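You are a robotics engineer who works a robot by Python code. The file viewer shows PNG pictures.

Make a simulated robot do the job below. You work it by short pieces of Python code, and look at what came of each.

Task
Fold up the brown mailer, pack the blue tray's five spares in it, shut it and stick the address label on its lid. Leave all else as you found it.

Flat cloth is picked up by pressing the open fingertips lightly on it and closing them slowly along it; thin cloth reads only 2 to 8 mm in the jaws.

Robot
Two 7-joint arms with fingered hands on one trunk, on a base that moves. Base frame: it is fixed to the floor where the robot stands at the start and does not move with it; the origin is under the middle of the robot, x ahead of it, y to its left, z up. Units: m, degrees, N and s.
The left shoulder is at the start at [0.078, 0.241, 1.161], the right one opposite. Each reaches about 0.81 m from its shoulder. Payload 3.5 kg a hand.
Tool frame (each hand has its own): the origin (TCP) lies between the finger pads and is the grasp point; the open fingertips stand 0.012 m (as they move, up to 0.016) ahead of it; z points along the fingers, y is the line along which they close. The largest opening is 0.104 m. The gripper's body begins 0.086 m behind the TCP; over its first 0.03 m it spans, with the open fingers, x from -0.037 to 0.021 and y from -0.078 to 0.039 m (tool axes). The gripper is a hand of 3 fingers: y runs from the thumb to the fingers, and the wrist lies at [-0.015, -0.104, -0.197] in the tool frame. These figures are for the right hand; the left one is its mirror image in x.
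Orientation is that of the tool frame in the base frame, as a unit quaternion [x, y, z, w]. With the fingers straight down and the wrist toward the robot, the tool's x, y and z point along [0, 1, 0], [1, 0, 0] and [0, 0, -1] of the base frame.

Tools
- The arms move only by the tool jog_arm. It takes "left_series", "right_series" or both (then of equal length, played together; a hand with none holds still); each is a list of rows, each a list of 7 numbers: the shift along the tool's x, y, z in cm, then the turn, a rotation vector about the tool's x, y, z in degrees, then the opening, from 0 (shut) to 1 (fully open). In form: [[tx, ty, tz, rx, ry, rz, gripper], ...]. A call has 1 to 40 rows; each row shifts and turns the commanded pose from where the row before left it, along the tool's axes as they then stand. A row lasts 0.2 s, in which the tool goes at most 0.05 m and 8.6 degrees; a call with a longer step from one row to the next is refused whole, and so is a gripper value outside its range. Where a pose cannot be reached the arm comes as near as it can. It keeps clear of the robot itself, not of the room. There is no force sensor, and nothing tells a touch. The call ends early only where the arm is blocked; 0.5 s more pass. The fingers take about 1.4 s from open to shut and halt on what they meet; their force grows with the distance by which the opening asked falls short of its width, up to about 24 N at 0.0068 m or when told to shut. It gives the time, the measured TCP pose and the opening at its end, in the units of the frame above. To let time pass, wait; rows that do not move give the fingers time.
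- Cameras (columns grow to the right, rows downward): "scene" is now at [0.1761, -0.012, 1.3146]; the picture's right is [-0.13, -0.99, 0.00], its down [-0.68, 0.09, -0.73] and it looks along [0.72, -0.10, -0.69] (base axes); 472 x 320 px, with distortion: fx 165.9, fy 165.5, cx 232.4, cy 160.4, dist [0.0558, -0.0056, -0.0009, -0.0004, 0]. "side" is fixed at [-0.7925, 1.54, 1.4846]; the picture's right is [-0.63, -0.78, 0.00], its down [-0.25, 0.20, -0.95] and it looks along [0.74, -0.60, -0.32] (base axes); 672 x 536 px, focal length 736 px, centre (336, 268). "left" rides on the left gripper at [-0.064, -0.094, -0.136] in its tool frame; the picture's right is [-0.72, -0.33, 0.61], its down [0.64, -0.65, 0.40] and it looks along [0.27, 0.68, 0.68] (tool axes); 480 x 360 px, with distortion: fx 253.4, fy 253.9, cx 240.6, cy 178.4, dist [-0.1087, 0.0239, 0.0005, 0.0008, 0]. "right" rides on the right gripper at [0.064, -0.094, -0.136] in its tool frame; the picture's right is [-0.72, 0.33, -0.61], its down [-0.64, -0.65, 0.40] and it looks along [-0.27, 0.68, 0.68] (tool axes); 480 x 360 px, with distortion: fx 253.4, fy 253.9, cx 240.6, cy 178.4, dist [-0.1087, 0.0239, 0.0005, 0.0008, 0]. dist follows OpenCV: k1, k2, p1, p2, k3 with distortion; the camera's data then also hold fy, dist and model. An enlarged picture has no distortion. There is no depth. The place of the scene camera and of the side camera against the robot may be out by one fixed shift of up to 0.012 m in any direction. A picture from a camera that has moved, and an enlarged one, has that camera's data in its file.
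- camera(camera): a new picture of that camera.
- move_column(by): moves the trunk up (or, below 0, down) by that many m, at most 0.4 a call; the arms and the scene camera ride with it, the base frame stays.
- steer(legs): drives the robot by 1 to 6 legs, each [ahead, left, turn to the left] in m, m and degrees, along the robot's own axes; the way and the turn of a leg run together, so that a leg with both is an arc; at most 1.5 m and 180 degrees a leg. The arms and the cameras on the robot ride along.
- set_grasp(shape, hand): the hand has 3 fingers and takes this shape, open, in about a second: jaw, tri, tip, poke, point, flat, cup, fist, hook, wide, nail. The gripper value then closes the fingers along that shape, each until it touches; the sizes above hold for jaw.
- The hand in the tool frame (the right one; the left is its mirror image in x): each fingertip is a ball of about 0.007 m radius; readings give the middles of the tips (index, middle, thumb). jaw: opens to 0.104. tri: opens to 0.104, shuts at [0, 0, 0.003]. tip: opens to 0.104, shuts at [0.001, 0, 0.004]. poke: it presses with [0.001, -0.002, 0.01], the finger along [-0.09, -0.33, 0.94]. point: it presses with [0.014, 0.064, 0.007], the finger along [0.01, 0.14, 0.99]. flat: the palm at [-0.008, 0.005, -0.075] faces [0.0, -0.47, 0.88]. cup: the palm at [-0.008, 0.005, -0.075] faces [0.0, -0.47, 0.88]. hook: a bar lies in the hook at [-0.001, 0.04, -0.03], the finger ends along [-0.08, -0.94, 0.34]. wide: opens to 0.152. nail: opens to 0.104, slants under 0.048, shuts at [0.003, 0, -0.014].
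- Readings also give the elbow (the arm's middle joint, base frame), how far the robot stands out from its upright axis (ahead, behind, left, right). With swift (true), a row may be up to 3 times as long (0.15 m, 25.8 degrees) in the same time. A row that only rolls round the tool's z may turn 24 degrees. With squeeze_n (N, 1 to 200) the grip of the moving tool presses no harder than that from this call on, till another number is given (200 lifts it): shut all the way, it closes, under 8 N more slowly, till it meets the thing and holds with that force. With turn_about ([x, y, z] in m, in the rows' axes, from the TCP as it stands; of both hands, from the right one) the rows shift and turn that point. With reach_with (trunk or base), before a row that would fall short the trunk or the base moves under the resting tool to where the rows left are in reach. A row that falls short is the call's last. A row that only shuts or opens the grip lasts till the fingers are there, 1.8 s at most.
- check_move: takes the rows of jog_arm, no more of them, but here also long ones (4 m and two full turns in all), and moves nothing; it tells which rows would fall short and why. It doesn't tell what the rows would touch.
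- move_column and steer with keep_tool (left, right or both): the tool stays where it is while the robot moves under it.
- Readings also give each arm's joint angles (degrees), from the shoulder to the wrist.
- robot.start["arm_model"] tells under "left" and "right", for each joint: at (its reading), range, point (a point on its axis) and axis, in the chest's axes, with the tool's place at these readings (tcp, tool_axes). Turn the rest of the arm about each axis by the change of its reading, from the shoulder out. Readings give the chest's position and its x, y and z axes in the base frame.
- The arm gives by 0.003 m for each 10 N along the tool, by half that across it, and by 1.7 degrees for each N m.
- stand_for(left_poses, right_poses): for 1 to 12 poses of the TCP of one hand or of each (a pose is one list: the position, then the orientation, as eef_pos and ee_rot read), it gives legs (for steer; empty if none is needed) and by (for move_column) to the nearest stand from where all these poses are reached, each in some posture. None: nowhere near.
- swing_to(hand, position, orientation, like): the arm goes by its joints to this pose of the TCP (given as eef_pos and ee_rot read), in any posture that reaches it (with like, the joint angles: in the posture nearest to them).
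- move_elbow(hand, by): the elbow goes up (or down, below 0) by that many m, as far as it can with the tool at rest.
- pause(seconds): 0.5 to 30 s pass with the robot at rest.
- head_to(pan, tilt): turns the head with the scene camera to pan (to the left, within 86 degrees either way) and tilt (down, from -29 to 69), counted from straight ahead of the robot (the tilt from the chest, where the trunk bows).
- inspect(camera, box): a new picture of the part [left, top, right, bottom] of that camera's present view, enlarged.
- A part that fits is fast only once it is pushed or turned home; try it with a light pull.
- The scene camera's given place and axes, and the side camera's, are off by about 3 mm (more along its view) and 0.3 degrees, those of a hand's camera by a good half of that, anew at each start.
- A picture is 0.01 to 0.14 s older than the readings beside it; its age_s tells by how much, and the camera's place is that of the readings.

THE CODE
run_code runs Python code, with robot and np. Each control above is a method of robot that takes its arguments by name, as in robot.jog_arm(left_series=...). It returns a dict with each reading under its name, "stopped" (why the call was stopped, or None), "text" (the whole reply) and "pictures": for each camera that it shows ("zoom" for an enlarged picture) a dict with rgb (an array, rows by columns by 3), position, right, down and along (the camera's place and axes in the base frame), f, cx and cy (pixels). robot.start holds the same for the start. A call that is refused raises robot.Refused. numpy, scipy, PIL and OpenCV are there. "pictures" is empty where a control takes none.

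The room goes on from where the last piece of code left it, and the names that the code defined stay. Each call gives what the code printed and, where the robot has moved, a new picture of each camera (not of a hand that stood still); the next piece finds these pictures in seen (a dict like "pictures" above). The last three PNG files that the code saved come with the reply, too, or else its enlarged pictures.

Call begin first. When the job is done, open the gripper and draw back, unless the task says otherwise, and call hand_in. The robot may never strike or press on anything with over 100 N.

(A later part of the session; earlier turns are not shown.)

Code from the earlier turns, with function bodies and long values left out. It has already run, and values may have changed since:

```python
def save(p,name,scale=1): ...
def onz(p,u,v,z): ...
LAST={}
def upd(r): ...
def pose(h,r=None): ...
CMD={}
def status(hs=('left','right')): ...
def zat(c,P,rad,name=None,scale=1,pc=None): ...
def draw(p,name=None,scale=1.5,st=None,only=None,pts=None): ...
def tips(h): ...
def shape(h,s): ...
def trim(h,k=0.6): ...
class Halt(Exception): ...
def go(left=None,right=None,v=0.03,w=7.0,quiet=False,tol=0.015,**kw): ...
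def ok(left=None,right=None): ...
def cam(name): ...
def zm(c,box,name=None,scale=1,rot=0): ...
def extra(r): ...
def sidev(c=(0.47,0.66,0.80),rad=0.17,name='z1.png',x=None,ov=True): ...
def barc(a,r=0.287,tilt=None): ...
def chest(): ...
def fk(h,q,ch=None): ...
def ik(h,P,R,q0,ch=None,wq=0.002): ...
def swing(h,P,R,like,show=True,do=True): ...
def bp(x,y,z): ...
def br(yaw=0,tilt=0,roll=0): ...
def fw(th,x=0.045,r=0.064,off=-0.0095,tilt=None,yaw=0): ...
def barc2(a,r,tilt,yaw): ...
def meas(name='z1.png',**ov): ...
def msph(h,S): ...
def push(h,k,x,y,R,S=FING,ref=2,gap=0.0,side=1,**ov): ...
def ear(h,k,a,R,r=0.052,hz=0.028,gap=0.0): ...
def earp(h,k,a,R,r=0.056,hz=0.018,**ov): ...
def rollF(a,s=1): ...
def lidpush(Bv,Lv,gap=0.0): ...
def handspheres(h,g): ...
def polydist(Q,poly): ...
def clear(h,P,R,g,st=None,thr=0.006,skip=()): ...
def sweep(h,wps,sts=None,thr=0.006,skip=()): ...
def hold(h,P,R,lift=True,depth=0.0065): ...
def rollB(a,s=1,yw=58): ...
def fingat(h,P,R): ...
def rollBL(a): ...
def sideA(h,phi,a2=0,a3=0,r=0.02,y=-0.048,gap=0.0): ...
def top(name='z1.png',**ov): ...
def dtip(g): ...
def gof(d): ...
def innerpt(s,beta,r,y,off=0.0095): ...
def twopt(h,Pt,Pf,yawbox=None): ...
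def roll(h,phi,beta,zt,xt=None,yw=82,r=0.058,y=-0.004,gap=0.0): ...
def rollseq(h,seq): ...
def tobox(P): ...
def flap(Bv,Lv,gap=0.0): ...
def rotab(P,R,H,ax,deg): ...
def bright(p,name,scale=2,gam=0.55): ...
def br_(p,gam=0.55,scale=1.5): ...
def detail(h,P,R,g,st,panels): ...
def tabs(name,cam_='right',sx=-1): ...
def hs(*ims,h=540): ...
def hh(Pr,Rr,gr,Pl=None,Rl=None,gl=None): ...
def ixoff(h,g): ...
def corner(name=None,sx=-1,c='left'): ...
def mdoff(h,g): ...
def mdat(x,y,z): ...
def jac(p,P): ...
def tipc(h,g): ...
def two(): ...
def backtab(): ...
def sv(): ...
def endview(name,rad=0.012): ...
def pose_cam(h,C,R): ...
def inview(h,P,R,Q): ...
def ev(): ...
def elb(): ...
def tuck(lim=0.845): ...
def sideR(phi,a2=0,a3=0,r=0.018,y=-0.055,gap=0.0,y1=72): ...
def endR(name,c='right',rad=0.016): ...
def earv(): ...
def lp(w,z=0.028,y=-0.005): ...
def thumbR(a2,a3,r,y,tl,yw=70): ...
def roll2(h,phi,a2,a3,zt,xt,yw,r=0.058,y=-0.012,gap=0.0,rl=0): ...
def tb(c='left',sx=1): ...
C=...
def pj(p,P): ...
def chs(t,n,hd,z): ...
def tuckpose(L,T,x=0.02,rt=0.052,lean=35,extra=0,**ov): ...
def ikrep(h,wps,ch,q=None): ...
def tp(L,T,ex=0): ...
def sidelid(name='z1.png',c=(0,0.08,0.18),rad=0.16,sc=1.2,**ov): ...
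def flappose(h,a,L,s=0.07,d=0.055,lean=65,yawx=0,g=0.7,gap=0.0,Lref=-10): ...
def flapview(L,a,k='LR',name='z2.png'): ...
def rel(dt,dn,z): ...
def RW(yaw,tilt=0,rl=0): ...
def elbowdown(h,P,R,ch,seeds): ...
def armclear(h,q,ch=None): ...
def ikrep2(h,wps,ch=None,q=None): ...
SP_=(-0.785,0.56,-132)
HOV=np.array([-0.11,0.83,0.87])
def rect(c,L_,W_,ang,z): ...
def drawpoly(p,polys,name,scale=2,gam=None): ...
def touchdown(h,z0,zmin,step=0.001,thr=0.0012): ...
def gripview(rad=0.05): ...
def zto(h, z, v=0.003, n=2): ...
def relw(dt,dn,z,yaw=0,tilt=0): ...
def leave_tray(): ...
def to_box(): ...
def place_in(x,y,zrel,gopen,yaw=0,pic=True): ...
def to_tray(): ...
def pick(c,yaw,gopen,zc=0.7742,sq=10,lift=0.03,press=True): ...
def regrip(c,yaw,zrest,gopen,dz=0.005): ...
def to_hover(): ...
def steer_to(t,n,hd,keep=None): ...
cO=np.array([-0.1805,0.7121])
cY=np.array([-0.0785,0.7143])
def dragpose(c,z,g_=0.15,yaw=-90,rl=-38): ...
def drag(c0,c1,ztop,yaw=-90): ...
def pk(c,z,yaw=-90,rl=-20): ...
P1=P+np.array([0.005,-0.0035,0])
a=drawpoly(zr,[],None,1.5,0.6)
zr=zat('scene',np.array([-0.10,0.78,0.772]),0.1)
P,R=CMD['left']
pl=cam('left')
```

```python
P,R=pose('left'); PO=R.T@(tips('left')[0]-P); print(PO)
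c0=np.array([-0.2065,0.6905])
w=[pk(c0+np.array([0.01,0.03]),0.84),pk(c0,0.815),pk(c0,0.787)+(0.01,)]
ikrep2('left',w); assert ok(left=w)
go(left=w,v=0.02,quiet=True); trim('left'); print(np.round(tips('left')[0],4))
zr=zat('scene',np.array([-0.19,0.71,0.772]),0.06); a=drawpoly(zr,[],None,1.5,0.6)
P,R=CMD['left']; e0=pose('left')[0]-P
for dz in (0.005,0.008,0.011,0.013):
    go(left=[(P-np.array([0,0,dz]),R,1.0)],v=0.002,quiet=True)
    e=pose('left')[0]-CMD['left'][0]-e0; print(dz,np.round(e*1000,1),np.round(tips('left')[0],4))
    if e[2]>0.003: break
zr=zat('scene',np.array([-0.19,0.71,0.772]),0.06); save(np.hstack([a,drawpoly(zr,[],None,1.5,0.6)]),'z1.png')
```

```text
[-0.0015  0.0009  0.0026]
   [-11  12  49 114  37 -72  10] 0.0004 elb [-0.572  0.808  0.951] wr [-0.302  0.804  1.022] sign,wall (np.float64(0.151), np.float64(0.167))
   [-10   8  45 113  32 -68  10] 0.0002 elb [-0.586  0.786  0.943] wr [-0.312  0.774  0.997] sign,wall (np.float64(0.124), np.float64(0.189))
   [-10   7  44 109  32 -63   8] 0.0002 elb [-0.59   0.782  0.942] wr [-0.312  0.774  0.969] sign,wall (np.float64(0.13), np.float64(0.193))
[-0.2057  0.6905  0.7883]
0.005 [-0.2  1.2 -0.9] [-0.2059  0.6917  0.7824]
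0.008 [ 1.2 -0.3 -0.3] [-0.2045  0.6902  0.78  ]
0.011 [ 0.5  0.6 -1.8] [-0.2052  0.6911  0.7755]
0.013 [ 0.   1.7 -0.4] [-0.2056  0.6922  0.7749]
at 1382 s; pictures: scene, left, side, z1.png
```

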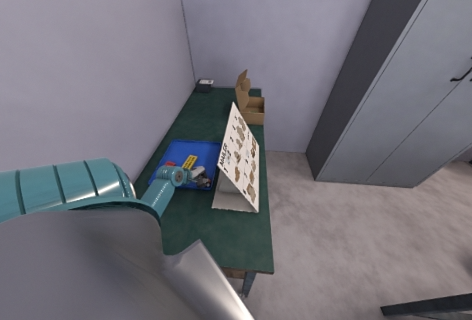

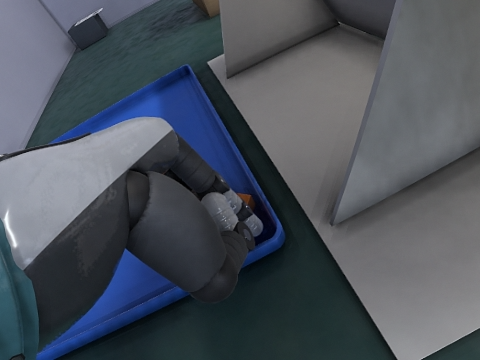

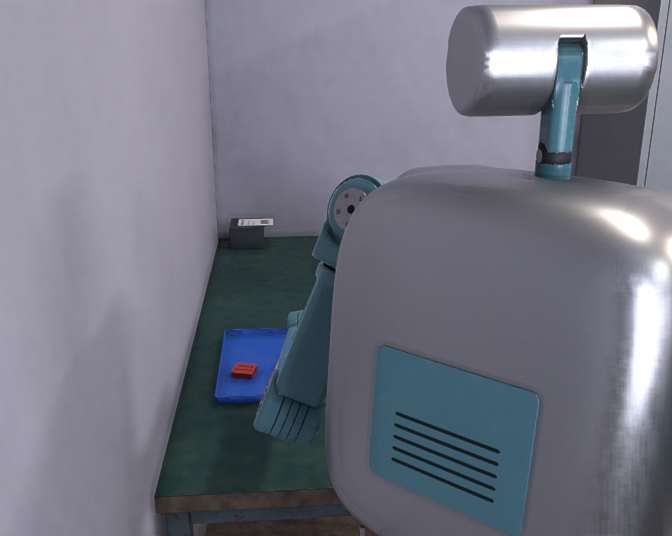

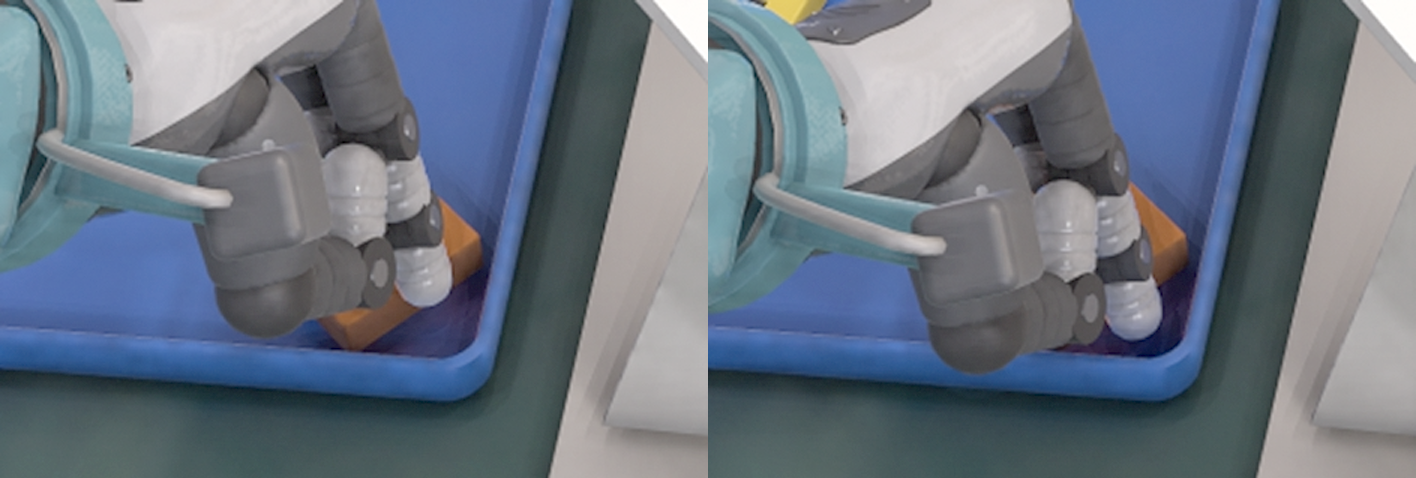

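```python
P,R=CMD['left']
u=np.array([np.cos(np.radians(38)),np.sin(np.radians(38)),0]); u2=np.array([np.cos(np.radians(48)),np.sin(np.radians(48)),0])
go(left=[(P+u*0.012,R,1.0),(P+u*0.012+u2*0.048,R,1.0)],v=0.005)
P,R=CMD['left']
go(left=[(P-u2*0.006+np.array([0,0,0.003]),R,1.0),(P-u2*0.006+np.array([0,0,0.04]),R,1.0),(np.array([-0.16,0.83,0.87]),RW(-70,0,0),1.0)],v=0.012)
shape('left','jaw'); upd(robot.pause(seconds=1.0)); status(('left',))
pl=cam('left'); drawpoly(pl,[rect((-0.075,0.821),0.1215,0.045,-10,0.772),rect(cO+np.array([0.036,0.039]),0.042,0.04,46.5,0.7745)],'z2.png',2);
```

```text
left pos [-0.1643  0.737   0.7764] err mm [ 1.   1.1 -0.3] rot err [-0.2 -0.1 -0.1] w 0.0 elbow [-0.55   0.835  0.967] q [-12.1, 20.2, 41.6, 94.7, 42.2, -54.4, 7.9]
left pos [-0.1603  0.8319  0.8679] err mm [-0.3  1.9 -2.1] rot err [0.4 0.  0.4] w 0.0 elbow [-0.528  0.857  0.978] q [-12.5, 26.5, 46.1, 111.0, 14.3, -81.1, 31.3]
left pos [-0.1603  0.8314  0.8678] err mm [-0.3  1.4 -2.2] rot err [0.4 0.  0.2] w 0.0977 elbow [-0.528  0.857  0.978] q [-12.5, 26.5, 46.0, 111.0, 14.3, -81.1, 31.3]
at 1390 s; pictures: scene, left, side, z2.png
```

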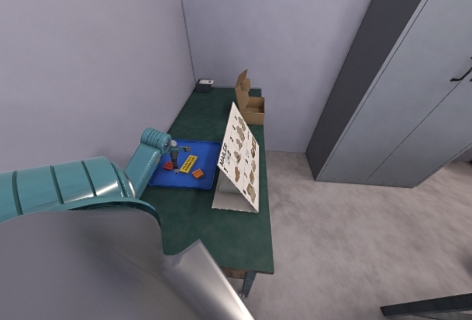

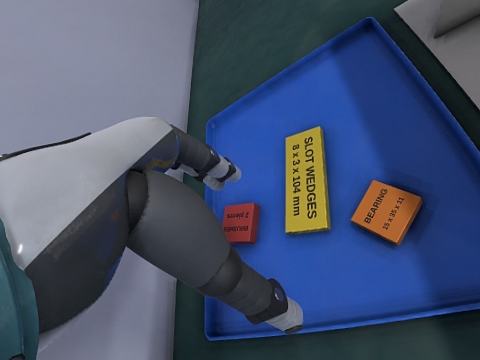

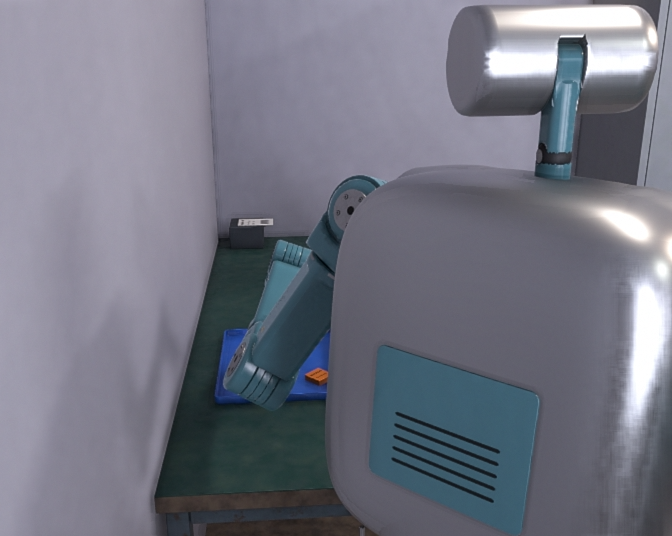

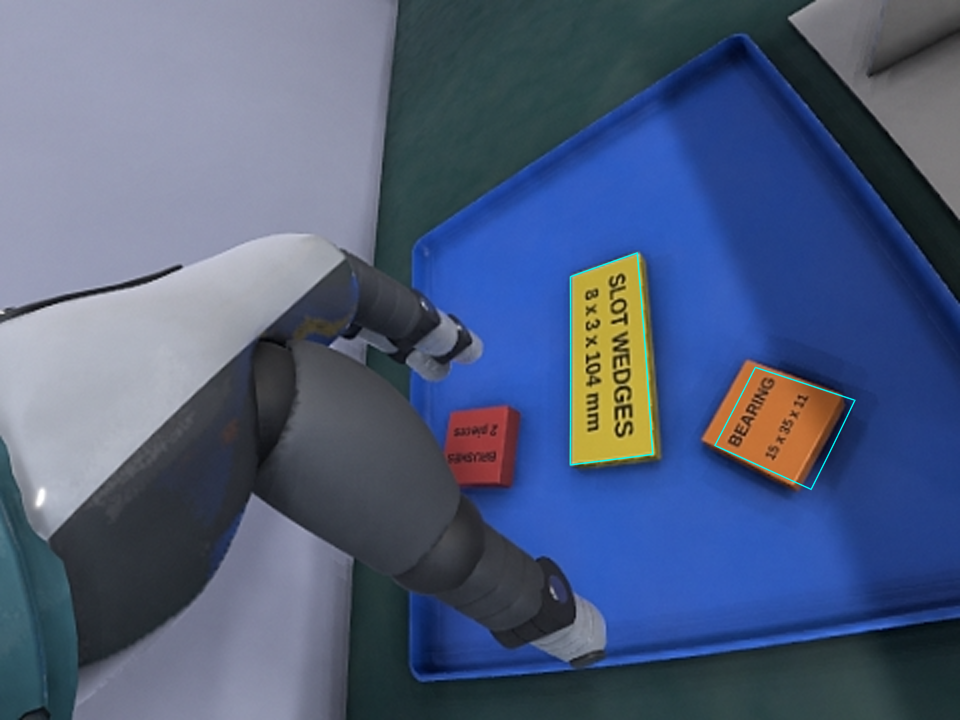

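```python
Q=np.array([onz(pl,u/2,v/2,0.7745) for u,v in [(746,360),(845,398),(797,484),(703,438)]]); cO=Q.mean(0)[:2]
e1=(Q[1]-Q[0]+Q[2]-Q[3])/2; e2=(Q[3]-Q[0]+Q[2]-Q[1])/2
print(cO,np.linalg.norm(e1),np.degrees(np.arctan2(e1[1],e1[0])),np.linalg.norm(e2),np.degrees(np.arctan2(e2[1],e2[0])))
Q=np.array([onz(pl,u/2,v/2,0.7765) for u,v in [(451,411),(509,405),(500,486)]]); print(Q,(Q[0]+Q[2])/2)
cY=np.array([-0.075,0.821]); yY=-10
go(left=[(np.array([-0.10,0.825,0.85]),RW(-35),0.6)],v=0.025,w=6,quiet=True)
ikrep2('left',[(np.array([cY[0],cY[1],0.775]),RW(yY))])
pick(cY,yY,0.6)
```

```text
[-0.1411  0.7543] 0.04325155440993563 -135.83866241424133 0.04049526756698587 134.48996548604282
[[-0.0733  0.9303  0.7765]
 [-0.0859  0.8849  0.7765]
 [-0.1329  0.8961  0.7765]] [-0.1031  0.9132  0.7765]
   [ 29  28  29  55 -26 -85  85] 0.0017 elb [-0.386  0.732  1.006] wr [-0.108  0.721  0.972] sign,wall (np.float64(0.079), np.float64(0.243))
sweep left {'table': (24.3, 'md0', 9)}
{'table': (24.3, 'md0', 9)}
left pos [-0.0762  0.8217  0.7758] err mm [-1.2 -1.8  1.6] rot err [ 0.2 -0.2  0. ] w 0.0635 elbow [-0.383  0.73   1.008] q [29.4, 28.4, 29.5, 53.8, -26.5, -84.9, 85.3]
w 0.0406
left pos [-0.0757  0.8203  0.8037] err mm [-0.6 -3.1 -0.5] rot err [-0.1  0.1  0. ] w 0.0367 elbow [-0.386  0.734  1.008] q [28.6, 28.4, 30.2, 60.6, -26.1, -90.3, 82.1]
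at 1402 s; pictures: scene, left, side, z1.png
```

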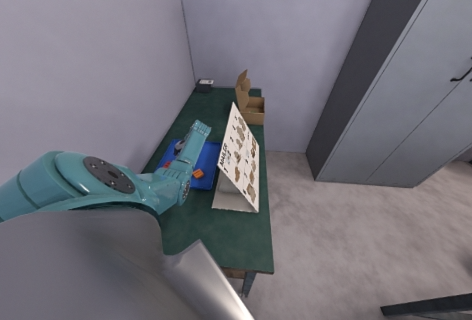

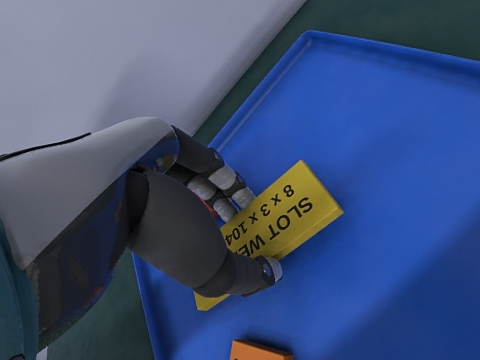

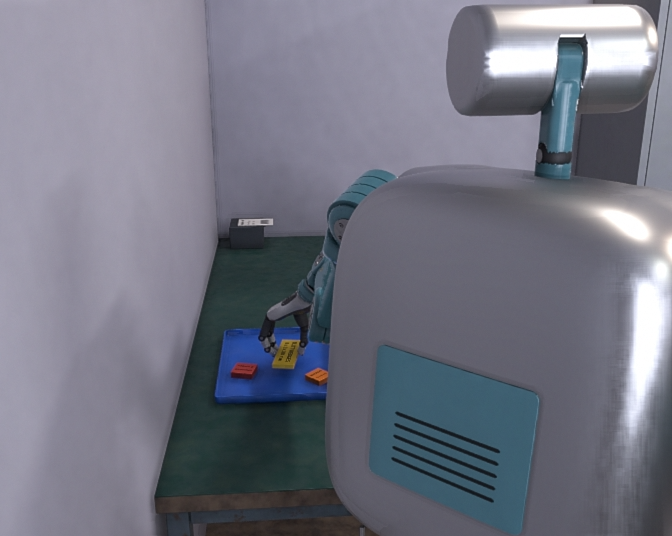

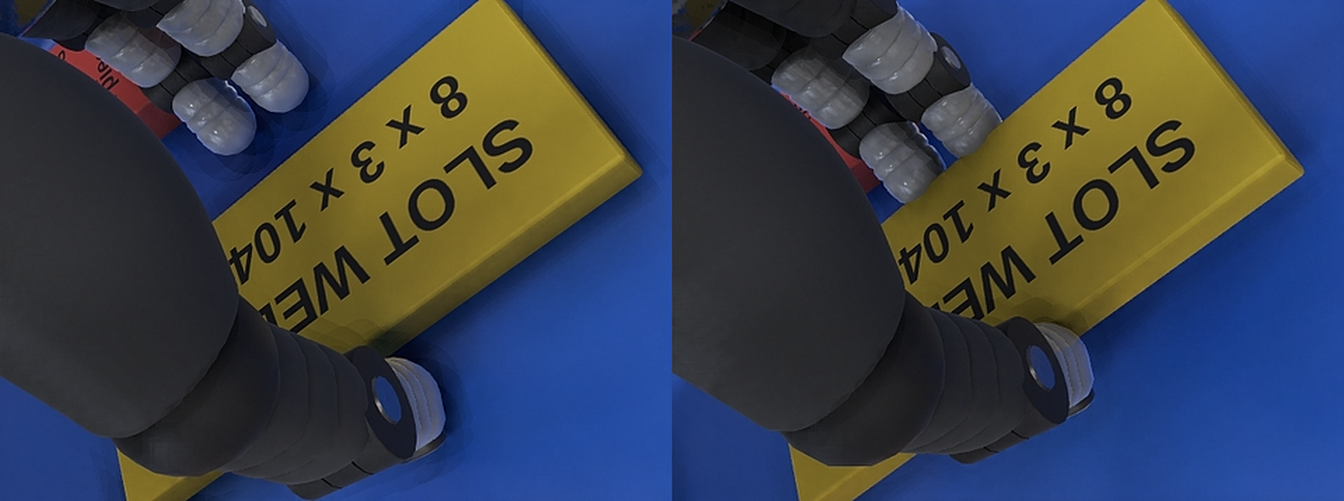

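```python
cR=np.array([-0.1033,0.9128])
regrip(cR,-12.5,0.7893,0.55,dz=0.004)
```

```text
rest 0.7895
w 0.0581
low 0.7851
w 0.0393
left pos [-0.105   0.9117  0.8065] err mm [-1.3 -0.7 -1. ] rot err [-0.1  0.  -0.1] w 0.0393 elbow [-0.418  0.786  0.994] q [15.4, 31.6, 41.1, 69.3, -18.9, -86.8, 72.5]
at 1412 s; pictures: scene, left, side, z1.png
```

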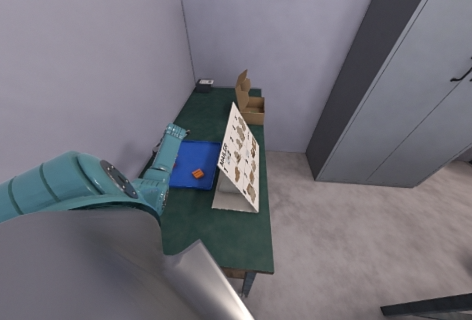

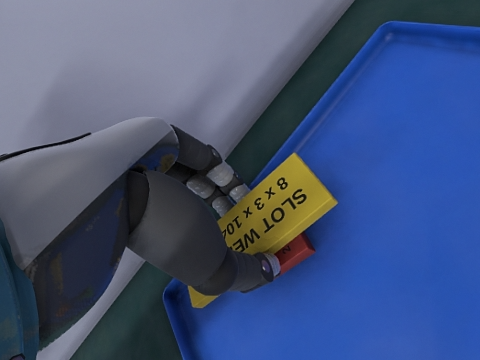

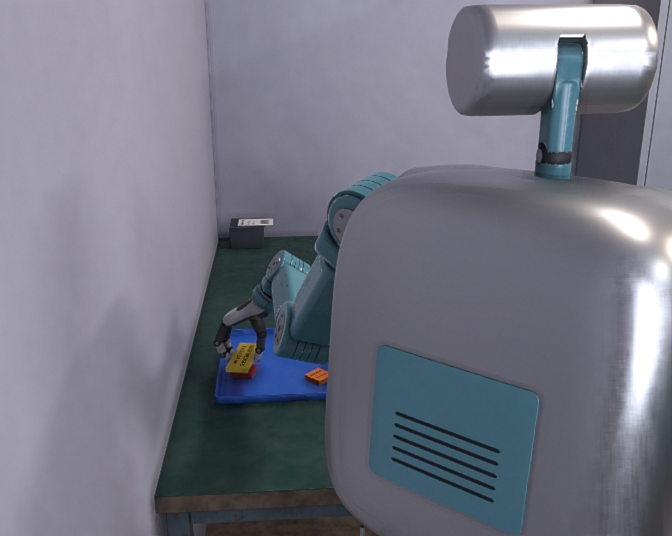

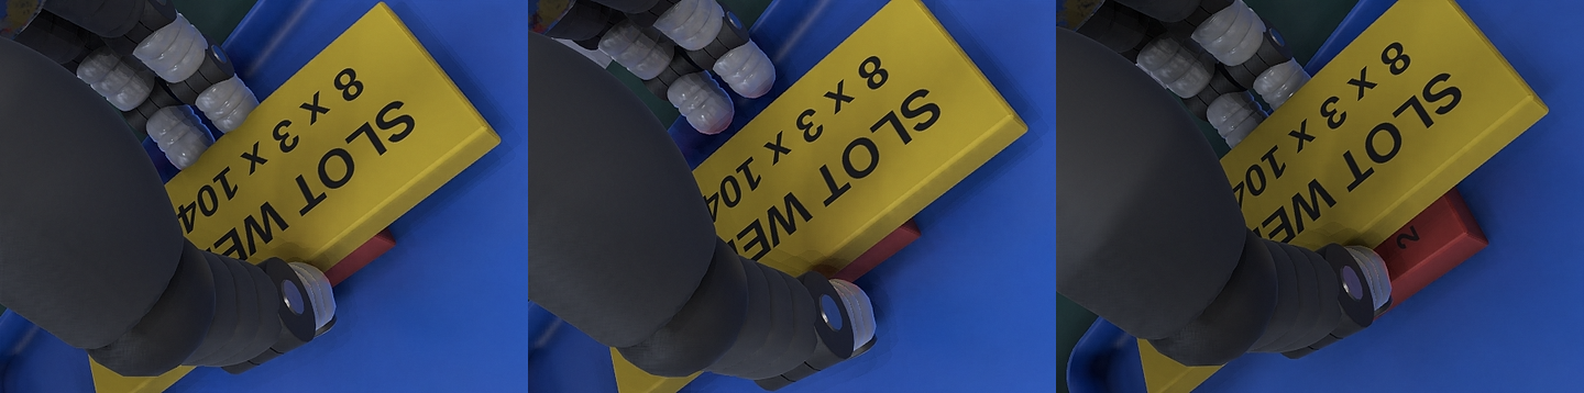

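```python
to_hover(); a=gripview()
leave_tray(); to_box()
save(np.hstack([a,gripview()]),'z1.png',1.4)
zc=zat('scene',bp(0,0.0,0.05),0.14); draw(zc,'z3.png',1.6,only=['base','L1','R1','F'])
```

```text
sweep left {}
{}
left pos [-0.111   0.8286  0.8694] err mm [-1.  -1.4 -0.6] rot err [-0.4 -0.3 -0.2] w 0.0393 elbow [-0.473  0.83   0.984] q [-0.8, 31.0, 40.8, 99.5, 6.7, -83.3, 38.4]
base [  -1.1121    0.5586 -132.2   ] None []
base [  -1.1154    0.4402 -132.    ] None []
left pos [-0.71    0.278   0.9143] err mm [ 0.3  0.6 -0.7] rot err [-0.2  0.1  0.1] w 0.0389 elbow [-0.827  0.579  0.944] q [13.0, 12.3, -23.6, 132.9, -0.1, -99.8, 24.3]
base [  -1.1127    0.3981 -132.2   ] None []
base [-1.1106  0.4018  3.1   ] None []
base [-1.1114  0.4024  0.4   ] None []
base [-1.0502  0.0409  0.5   ] None []
w 0.0381
base [-0.3581  0.0434  0.5   ] None []
base [-0.1004  0.024   0.4   ] None []
base [0.3809 0.0397 0.2   ] None []
w 0.0372
at 1445 s; pictures: scene, right, left, side, z1.png, z3.png
```

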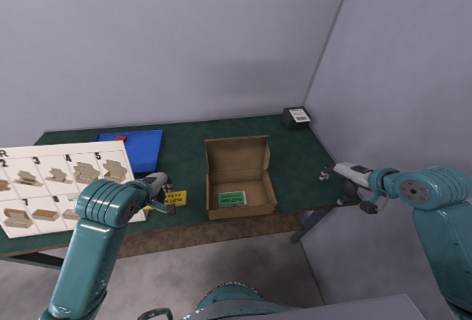

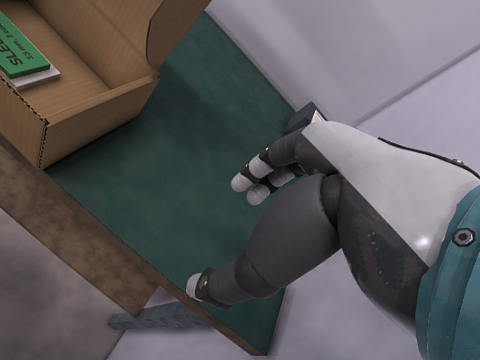

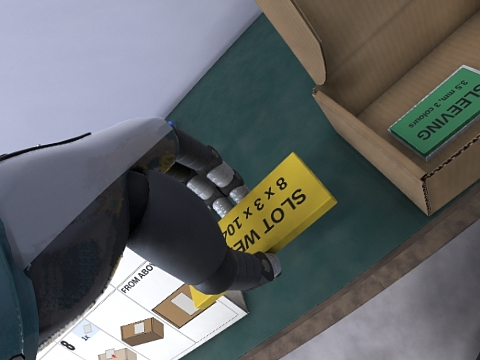

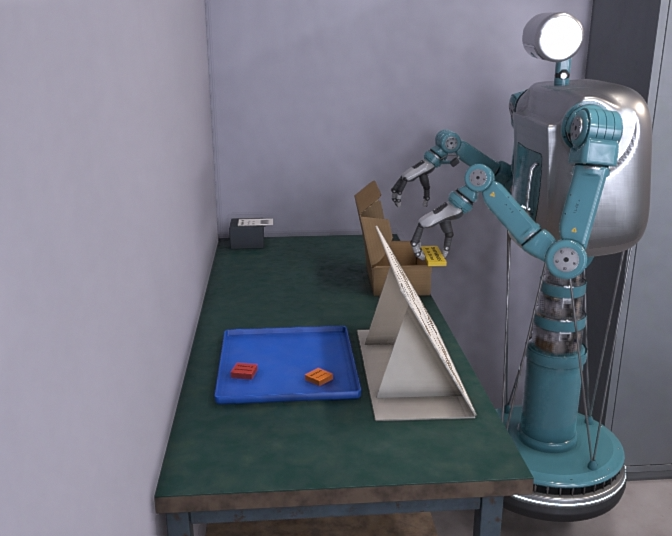

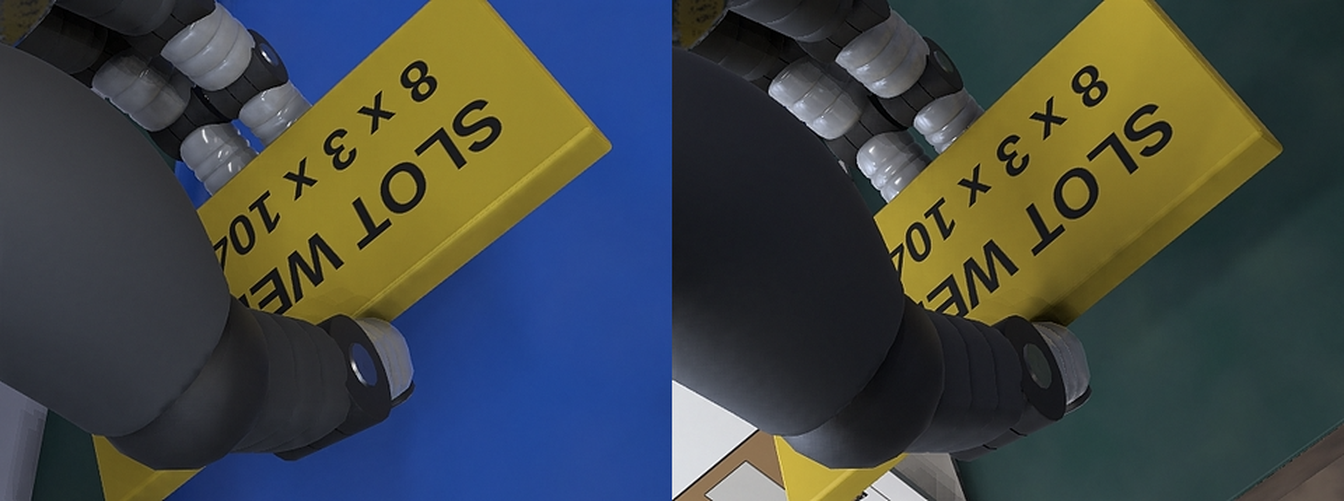

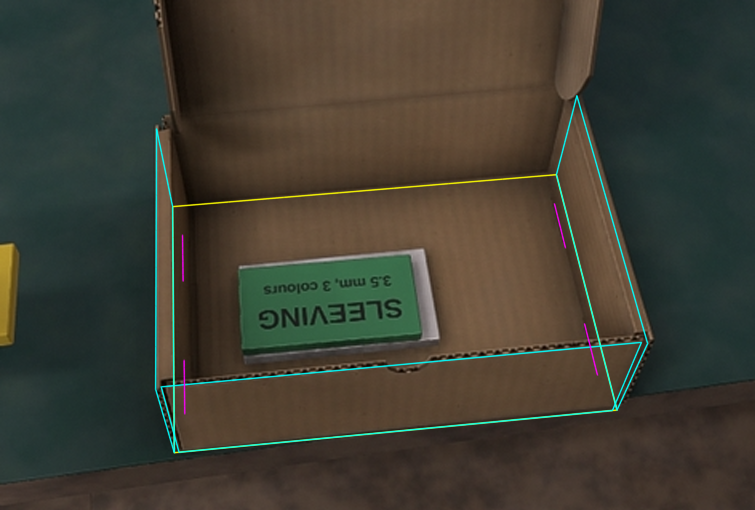

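```python
place_in(-0.028,-0.004,0.0295,0.56)
```

```text
z 0.7918
w 0.0583
left pos [0.2311 0.4479 0.9162] err mm [ 1.1 -1.3  1.2] rot err [-0.1 -0.1 -0. ] w 0.0583 elbow [-0.021  0.225  1.01 ] q [31.6, 35.3, -47.1, 132.8, 15.5, -96.3, 54.8]
at 1459 s; pictures: scene, left, side, z3.png, z1.png
```

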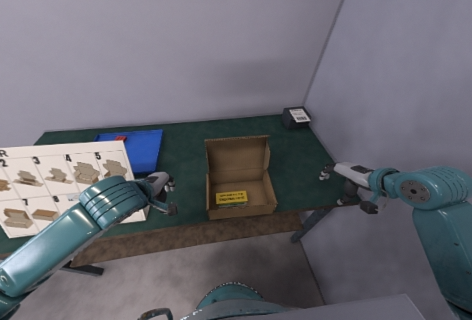

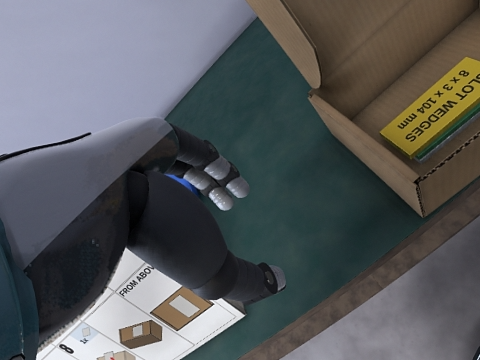

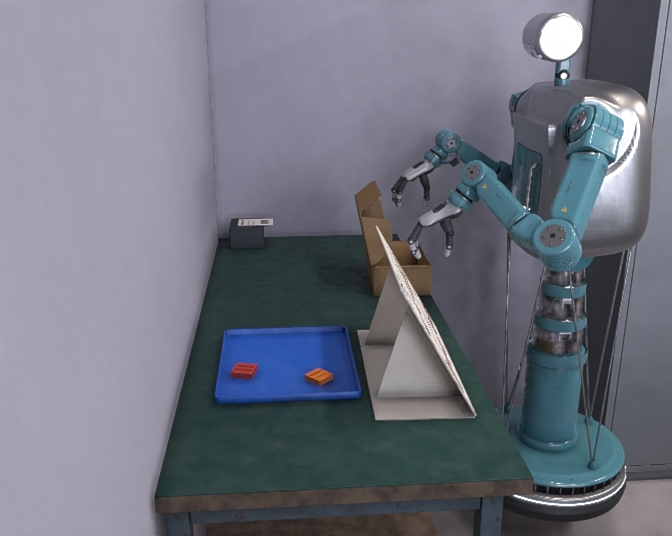

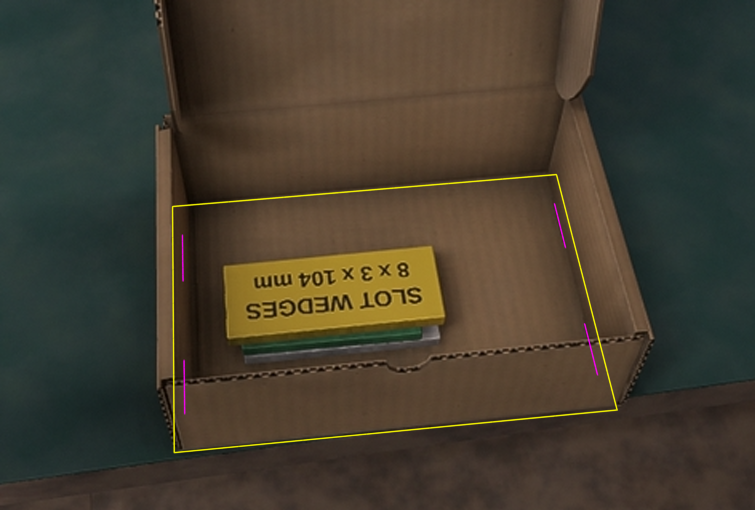

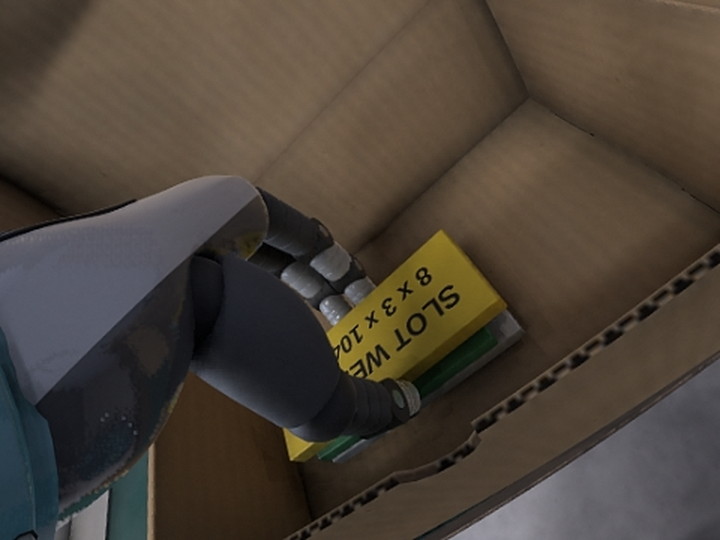

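```python
import inspect
status()
```

```text
left pos [0.2311 0.4479 0.9162] err mm [ 1.1 -1.3  1.2] rot err [-0.1 -0.1 -0. ] w 0.0583 elbow [-0.021  0.225  1.01 ] q [31.6, 35.3, -47.1, 132.8, 15.5, -96.3, 54.8]
right pos [0.736  0.4159 0.9199] err mm [ 1.3  0.7 -1.7] rot err [0. 0. 0.] w 0.0739 elbow [0.778 0.057 0.979] q [-10.0, 29.7, 23.0, 134.9, 38.9, -82.7, 2.0]
at 1459 s; pictures: none, as the robot has not moved
```

```python
to_tray()
upd(robot.move_elbow(hand='left',by=-0.06))
status(('left',))
print(cR,cO,HOV,SP_)
```

```text
base [-0.0992  0.0314  0.8   ] None []
base [-0.3585  0.0348 -0.2   ] None []
base [-1.0496  0.048   0.1   ] None []
base [-1.1111  0.3986 -0.1   ] None []
base [  -1.1132    0.398  -131.    ] None []
base [  -1.1172    0.438  -131.6   ] None []
left pos [-0.4414  0.708   0.8708] err mm [-1.4 -2.   0.8] rot err [-0.  -0.2  0. ] w 0.0733 elbow [-0.71   0.806  1.239] q [52.4, 96.5, -84.5, 100.0, 40.4, -52.7, 106.4]
base [  -1.114     0.5585 -131.8   ] None []
base [  -0.7853    0.5649 -132.1   ] None []
left pos [-0.1116  0.8293  0.8686] err mm [ 0.2 -0.1  0.3] rot err [0. 0. 0.] w 0.0733 elbow [-0.38   0.931  1.24 ] q [52.3, 96.5, -84.4, 100.0, 40.4, -52.7, 106.4]
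left pos [-0.1114  0.8291  0.8684] err mm [ 0.5 -0.3  0.1] rot err [ 0.2  0.1 -0.2] w 0.0733 elbow [-0.41   0.948  1.184] q [127.3, 103.8, -146.1, 100.1, 36.4, -61.9, 92.7]
[-0.1033  0.9128] [-0.1411  0.7543] [-0.11  0.83  0.87] (-0.785, 0.56, -132)
at 1493 s; pictures: scene, right, left, side
```

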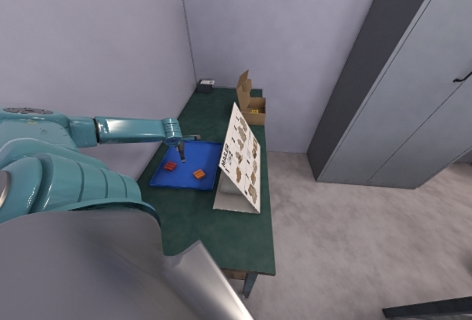

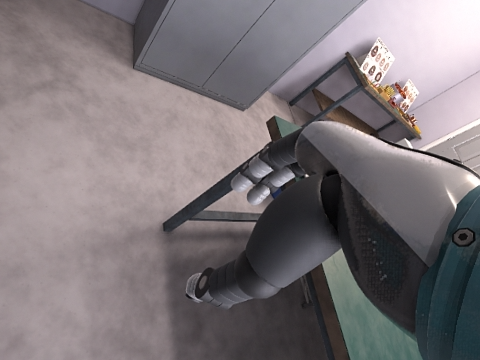

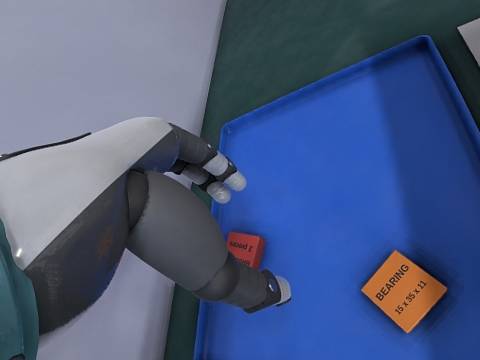

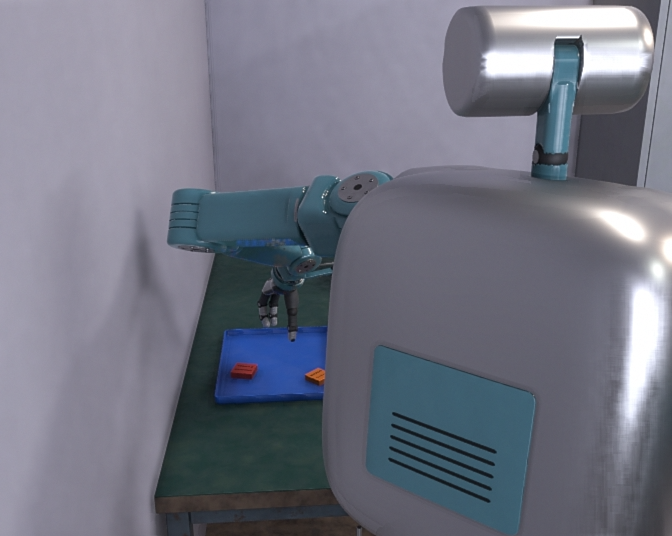

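```python
pl=cam('left')
z=zat('left',np.array([cO[0],cO[1],0.7745]),0.045)
drawpoly(z,[rect(cO,0.043,0.0405,44.3,0.7745)],'z1.png',1.5)
w=[(np.array([cR[0],cR[1],0.85]),RW(-12.3),0.53),(np.array([cR[0],cR[1],0.778]),RW(-12.3),0.53)]
ikrep2('left',w); print(ok(left=w))
w=[(np.array([cO[0],cO[1],0.85]),RW(-135.7),0.53),(np.array([cO[0],cO[1],0.778]),RW(-135.7),0.53)]
ikrep2('left',w); print(ok(left=w))
```

```text
   [ 111   84 -147   77   65  -67  127] 0.0017 elb [-0.344  0.893  1.222] wr [-0.14   0.814  1.047] sign,wall (np.float64(0.162), np.float64(0.082))
   [  88   71 -145   64   77  -51  133] 0.0011 elb [-0.313  0.84   1.194] wr [-0.14   0.814  0.975] sign,wall (np.float64(0.165), np.float64(0.135))
True
   [ 128  108 -147   93   93  -29  -22] 0.0099 elb [-0.425  0.956  1.173] wr [-0.203  0.839  1.047] sign,wall (np.float64(0.188), np.float64(0.019))
   [  94   84 -147   81   41    9   51] 0.0172 elb [-0.348  0.896  1.208] wr [-0.203  0.84   0.975] sign,wall (np.float64(0.192), np.float64(0.079))
True
at 1493 s; pictures: scene, side, z1.png
```

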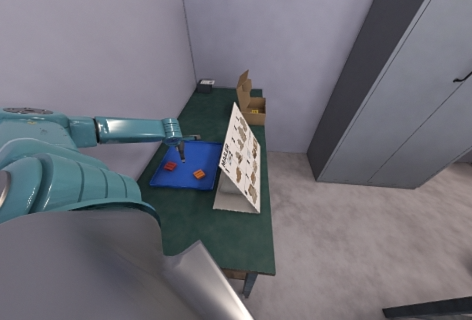

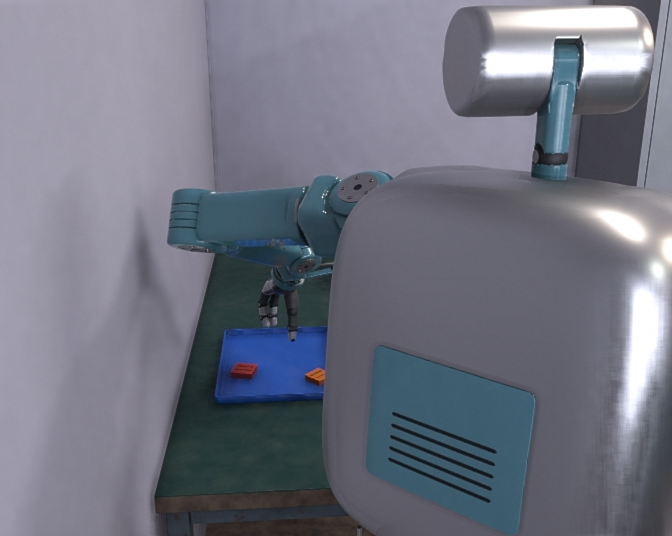

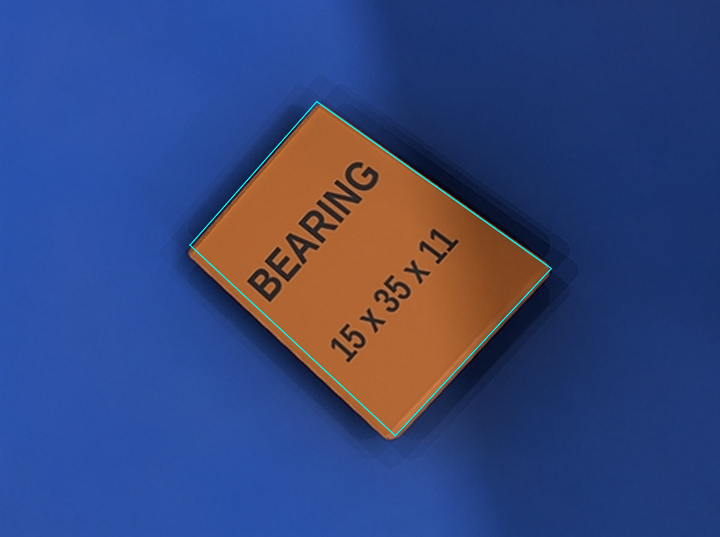

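```python
w=[(np.array([cR[0],cR[1]-0.0015,0.85]),RW(-12.3),0.6),(np.array([cR[0],cR[1]-0.0015,0.805]),RW(-12.3),0.6)]
print(sweep('left',w,thr=0.05,skip=('table',))); assert ok(left=w)
go(left=w,v=0.02,w=5); upd(robot.pause(seconds=0.5)); trim('left')
z=zat('left',np.array([cR[0],cR[1],0.7765]),0.055)
drawpoly(z,[rect(cR,0.0477,0.045,-12.3,0.7765),rect(cR,0.045,0.0477,-12.3,0.7765)],'z1.png',1.8)
```

```text
sweep left {'table': (34.3, 'md0', 16)}
{'table': (34.3, 'md0', 16)}
left pos [-0.1019  0.9114  0.8082] err mm [1.4 0.1 3.2] rot err [0.1 0.  0. ] w 0.0635 elbow [-0.335  0.872  1.193] q [79.1, 79.7, -120.9, 69.4, 65.7, -62.0, 128.8]
at 1497 s; pictures: scene, left, side, z1.png
```

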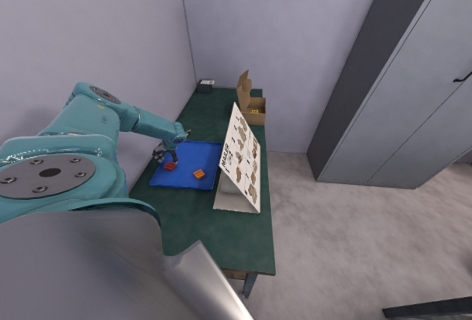

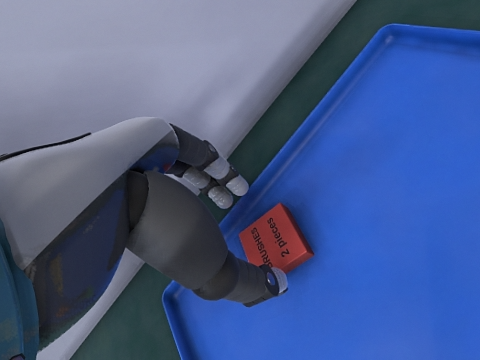

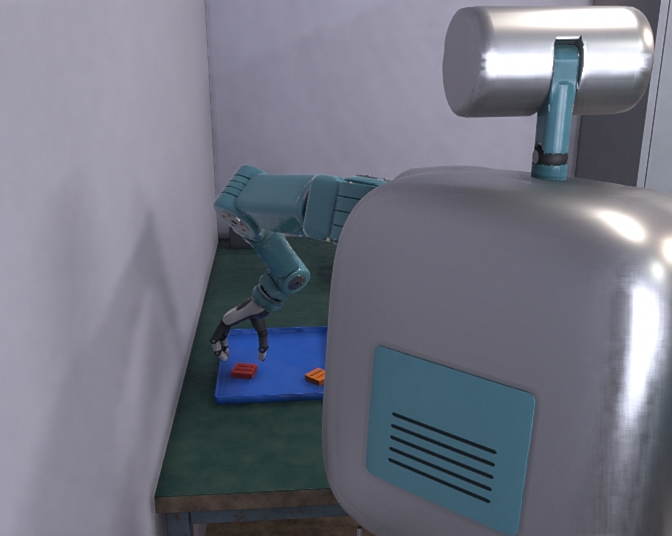

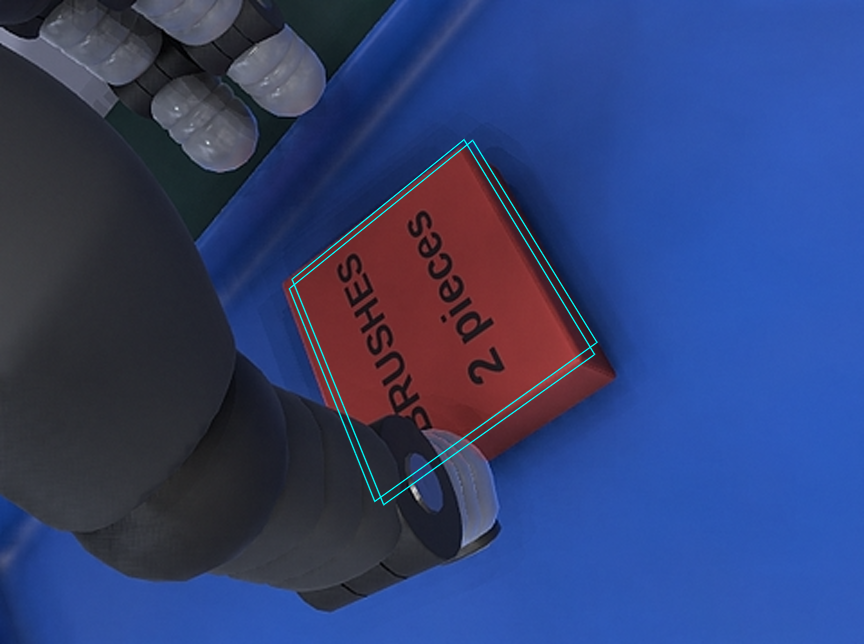

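```python
def unp(p,uv,zz,sc=1): return onz(p,(np.array(uv,float)+0.5)/sc-0.5,zz)
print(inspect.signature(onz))
C=[unp(z,uv,0.7765,1.8) for uv in [(463,148),(285,287),(590,359)]]
print(np.round(C,4)); print('sides',np.linalg.norm(C[0]-C[1]),np.linalg.norm(C[0]-C[2]), np.degrees(np.arctan2(*(C[0]-C[1])[1::-1])),np.degrees(np.arctan2(*(C[0]-C[2])[1::-1])))
print('centre',(C[1]+C[2])/2)
print('rim outer',np.round([unp(z,uv,0.7785,1.8) for uv in [(200,240),(290,125),(390,5)]],4))
print('floor edge',np.round([unp(z,uv,0.7635,1.8) for uv in [(240,290),(350,145),(460,15)]],4))
print(pose('left')[0], tips('left') if True else '')
```

```text
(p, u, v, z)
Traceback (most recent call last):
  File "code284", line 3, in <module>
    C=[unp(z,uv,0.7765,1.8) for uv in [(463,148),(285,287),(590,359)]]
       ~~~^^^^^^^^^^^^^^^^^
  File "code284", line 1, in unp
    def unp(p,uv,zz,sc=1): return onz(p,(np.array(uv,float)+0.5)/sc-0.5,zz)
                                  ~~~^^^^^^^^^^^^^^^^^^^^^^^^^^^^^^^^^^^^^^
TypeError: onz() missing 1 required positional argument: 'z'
at 1497 s; pictures: none, as the robot has not moved
```

```python
def unp(p,uv,zz,sc=1):
    u,v=(np.array(uv,float)+0.5)/sc-0.5
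    return np.array(onz(p,u,v,zz))
C=[unp(z,uv,0.7765,1.8) for uv in [(463,148),(285,287),(590,359)]]
print(np.round(C,4)); print('sides',np.linalg.norm(C[0]-C[1]),np.linalg.norm(C[0]-C[2]), np.degrees(np.arctan2(*(C[0]-C[1])[1::-1])),np.degrees(np.arctan2(*(C[0]-C[2])[1::-1])))
print('centre',(C[1]+C[2])/2)
print('rim outer',np.round([unp(z,uv,0.7785,1.8) for uv in [(200,240),(290,125),(390,5)]],4))
print('floor edge',np.round([unp(z,uv,0.7635,1.8) for uv in [(240,290),(350,145),(460,15)]],4))
print(pose('left')[0], tips('left'))
```

```text
[[-0.0775  0.9301  0.7765]
 [-0.1223  0.9408  0.7765]
 [-0.0874  0.8846  0.7765]]
sides 0.04609781063733913 0.046486300313945024 -13.464964479313826 77.68085643827474
centre [-0.1049  0.9127  0.7765]
rim outer [[-0.1313  0.9653  0.7785]
 [-0.0996  0.9667  0.7785]
 [-0.0665  0.9668  0.7785]]
floor edge [[-0.1364  0.9604  0.7635]
 [-0.0959  0.9633  0.7635]
 [-0.0588  0.9633  0.7635]]
[-0.102   0.9117  0.8082] [array([-0.0876,  0.9474,  0.8043]), array([-0.1046,  0.9512,  0.804 ]), array([-0.1099,  0.8734,  0.8042])]
at 1497 s; pictures: none, as the robot has not moved
```

```python
cR=np.array([-0.1049,0.9127])
R=RW(-12.8); gop=0.54
w=[(np.array([cR[0],cR[1]-0.0005,0.795]),R,gop,0.01)]
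go(left=w,v=0.01,w=5,quiet=True); upd(robot.pause(seconds=0.6)); trim('left')
P,R=CMD['left']
go(left=[(np.array([P[0],P[1],0.785]),R,gop)],v=0.006,quiet=True); trim('left')
print(zto('left',0.7775))
a=gripview()
P,R=CMD['left']
go(left=[(P,R,0.0)],quiet=True,squeeze_n=12); upd(robot.pause(seconds=0.8)); print('w',LAST['left_width'])
go(left=[(P+np.array([0,0,0.03]),R,0.0)],v=0.005)
save(np.hstack([a,gripview()]),'z1.png',1.4)
```

```text
0.779
w 0.0422
left pos [-0.1058  0.9116  0.8094] err mm [-0.7 -0.2  1.4] rot err [-0.1  0.   0.2] w 0.0422 elbow [-0.333  0.878  1.195] q [78.1, 80.7, -119.2, 70.9, 64.4, -62.5, 129.1]
at 1504 s; pictures: scene, left, side, z1.png
```

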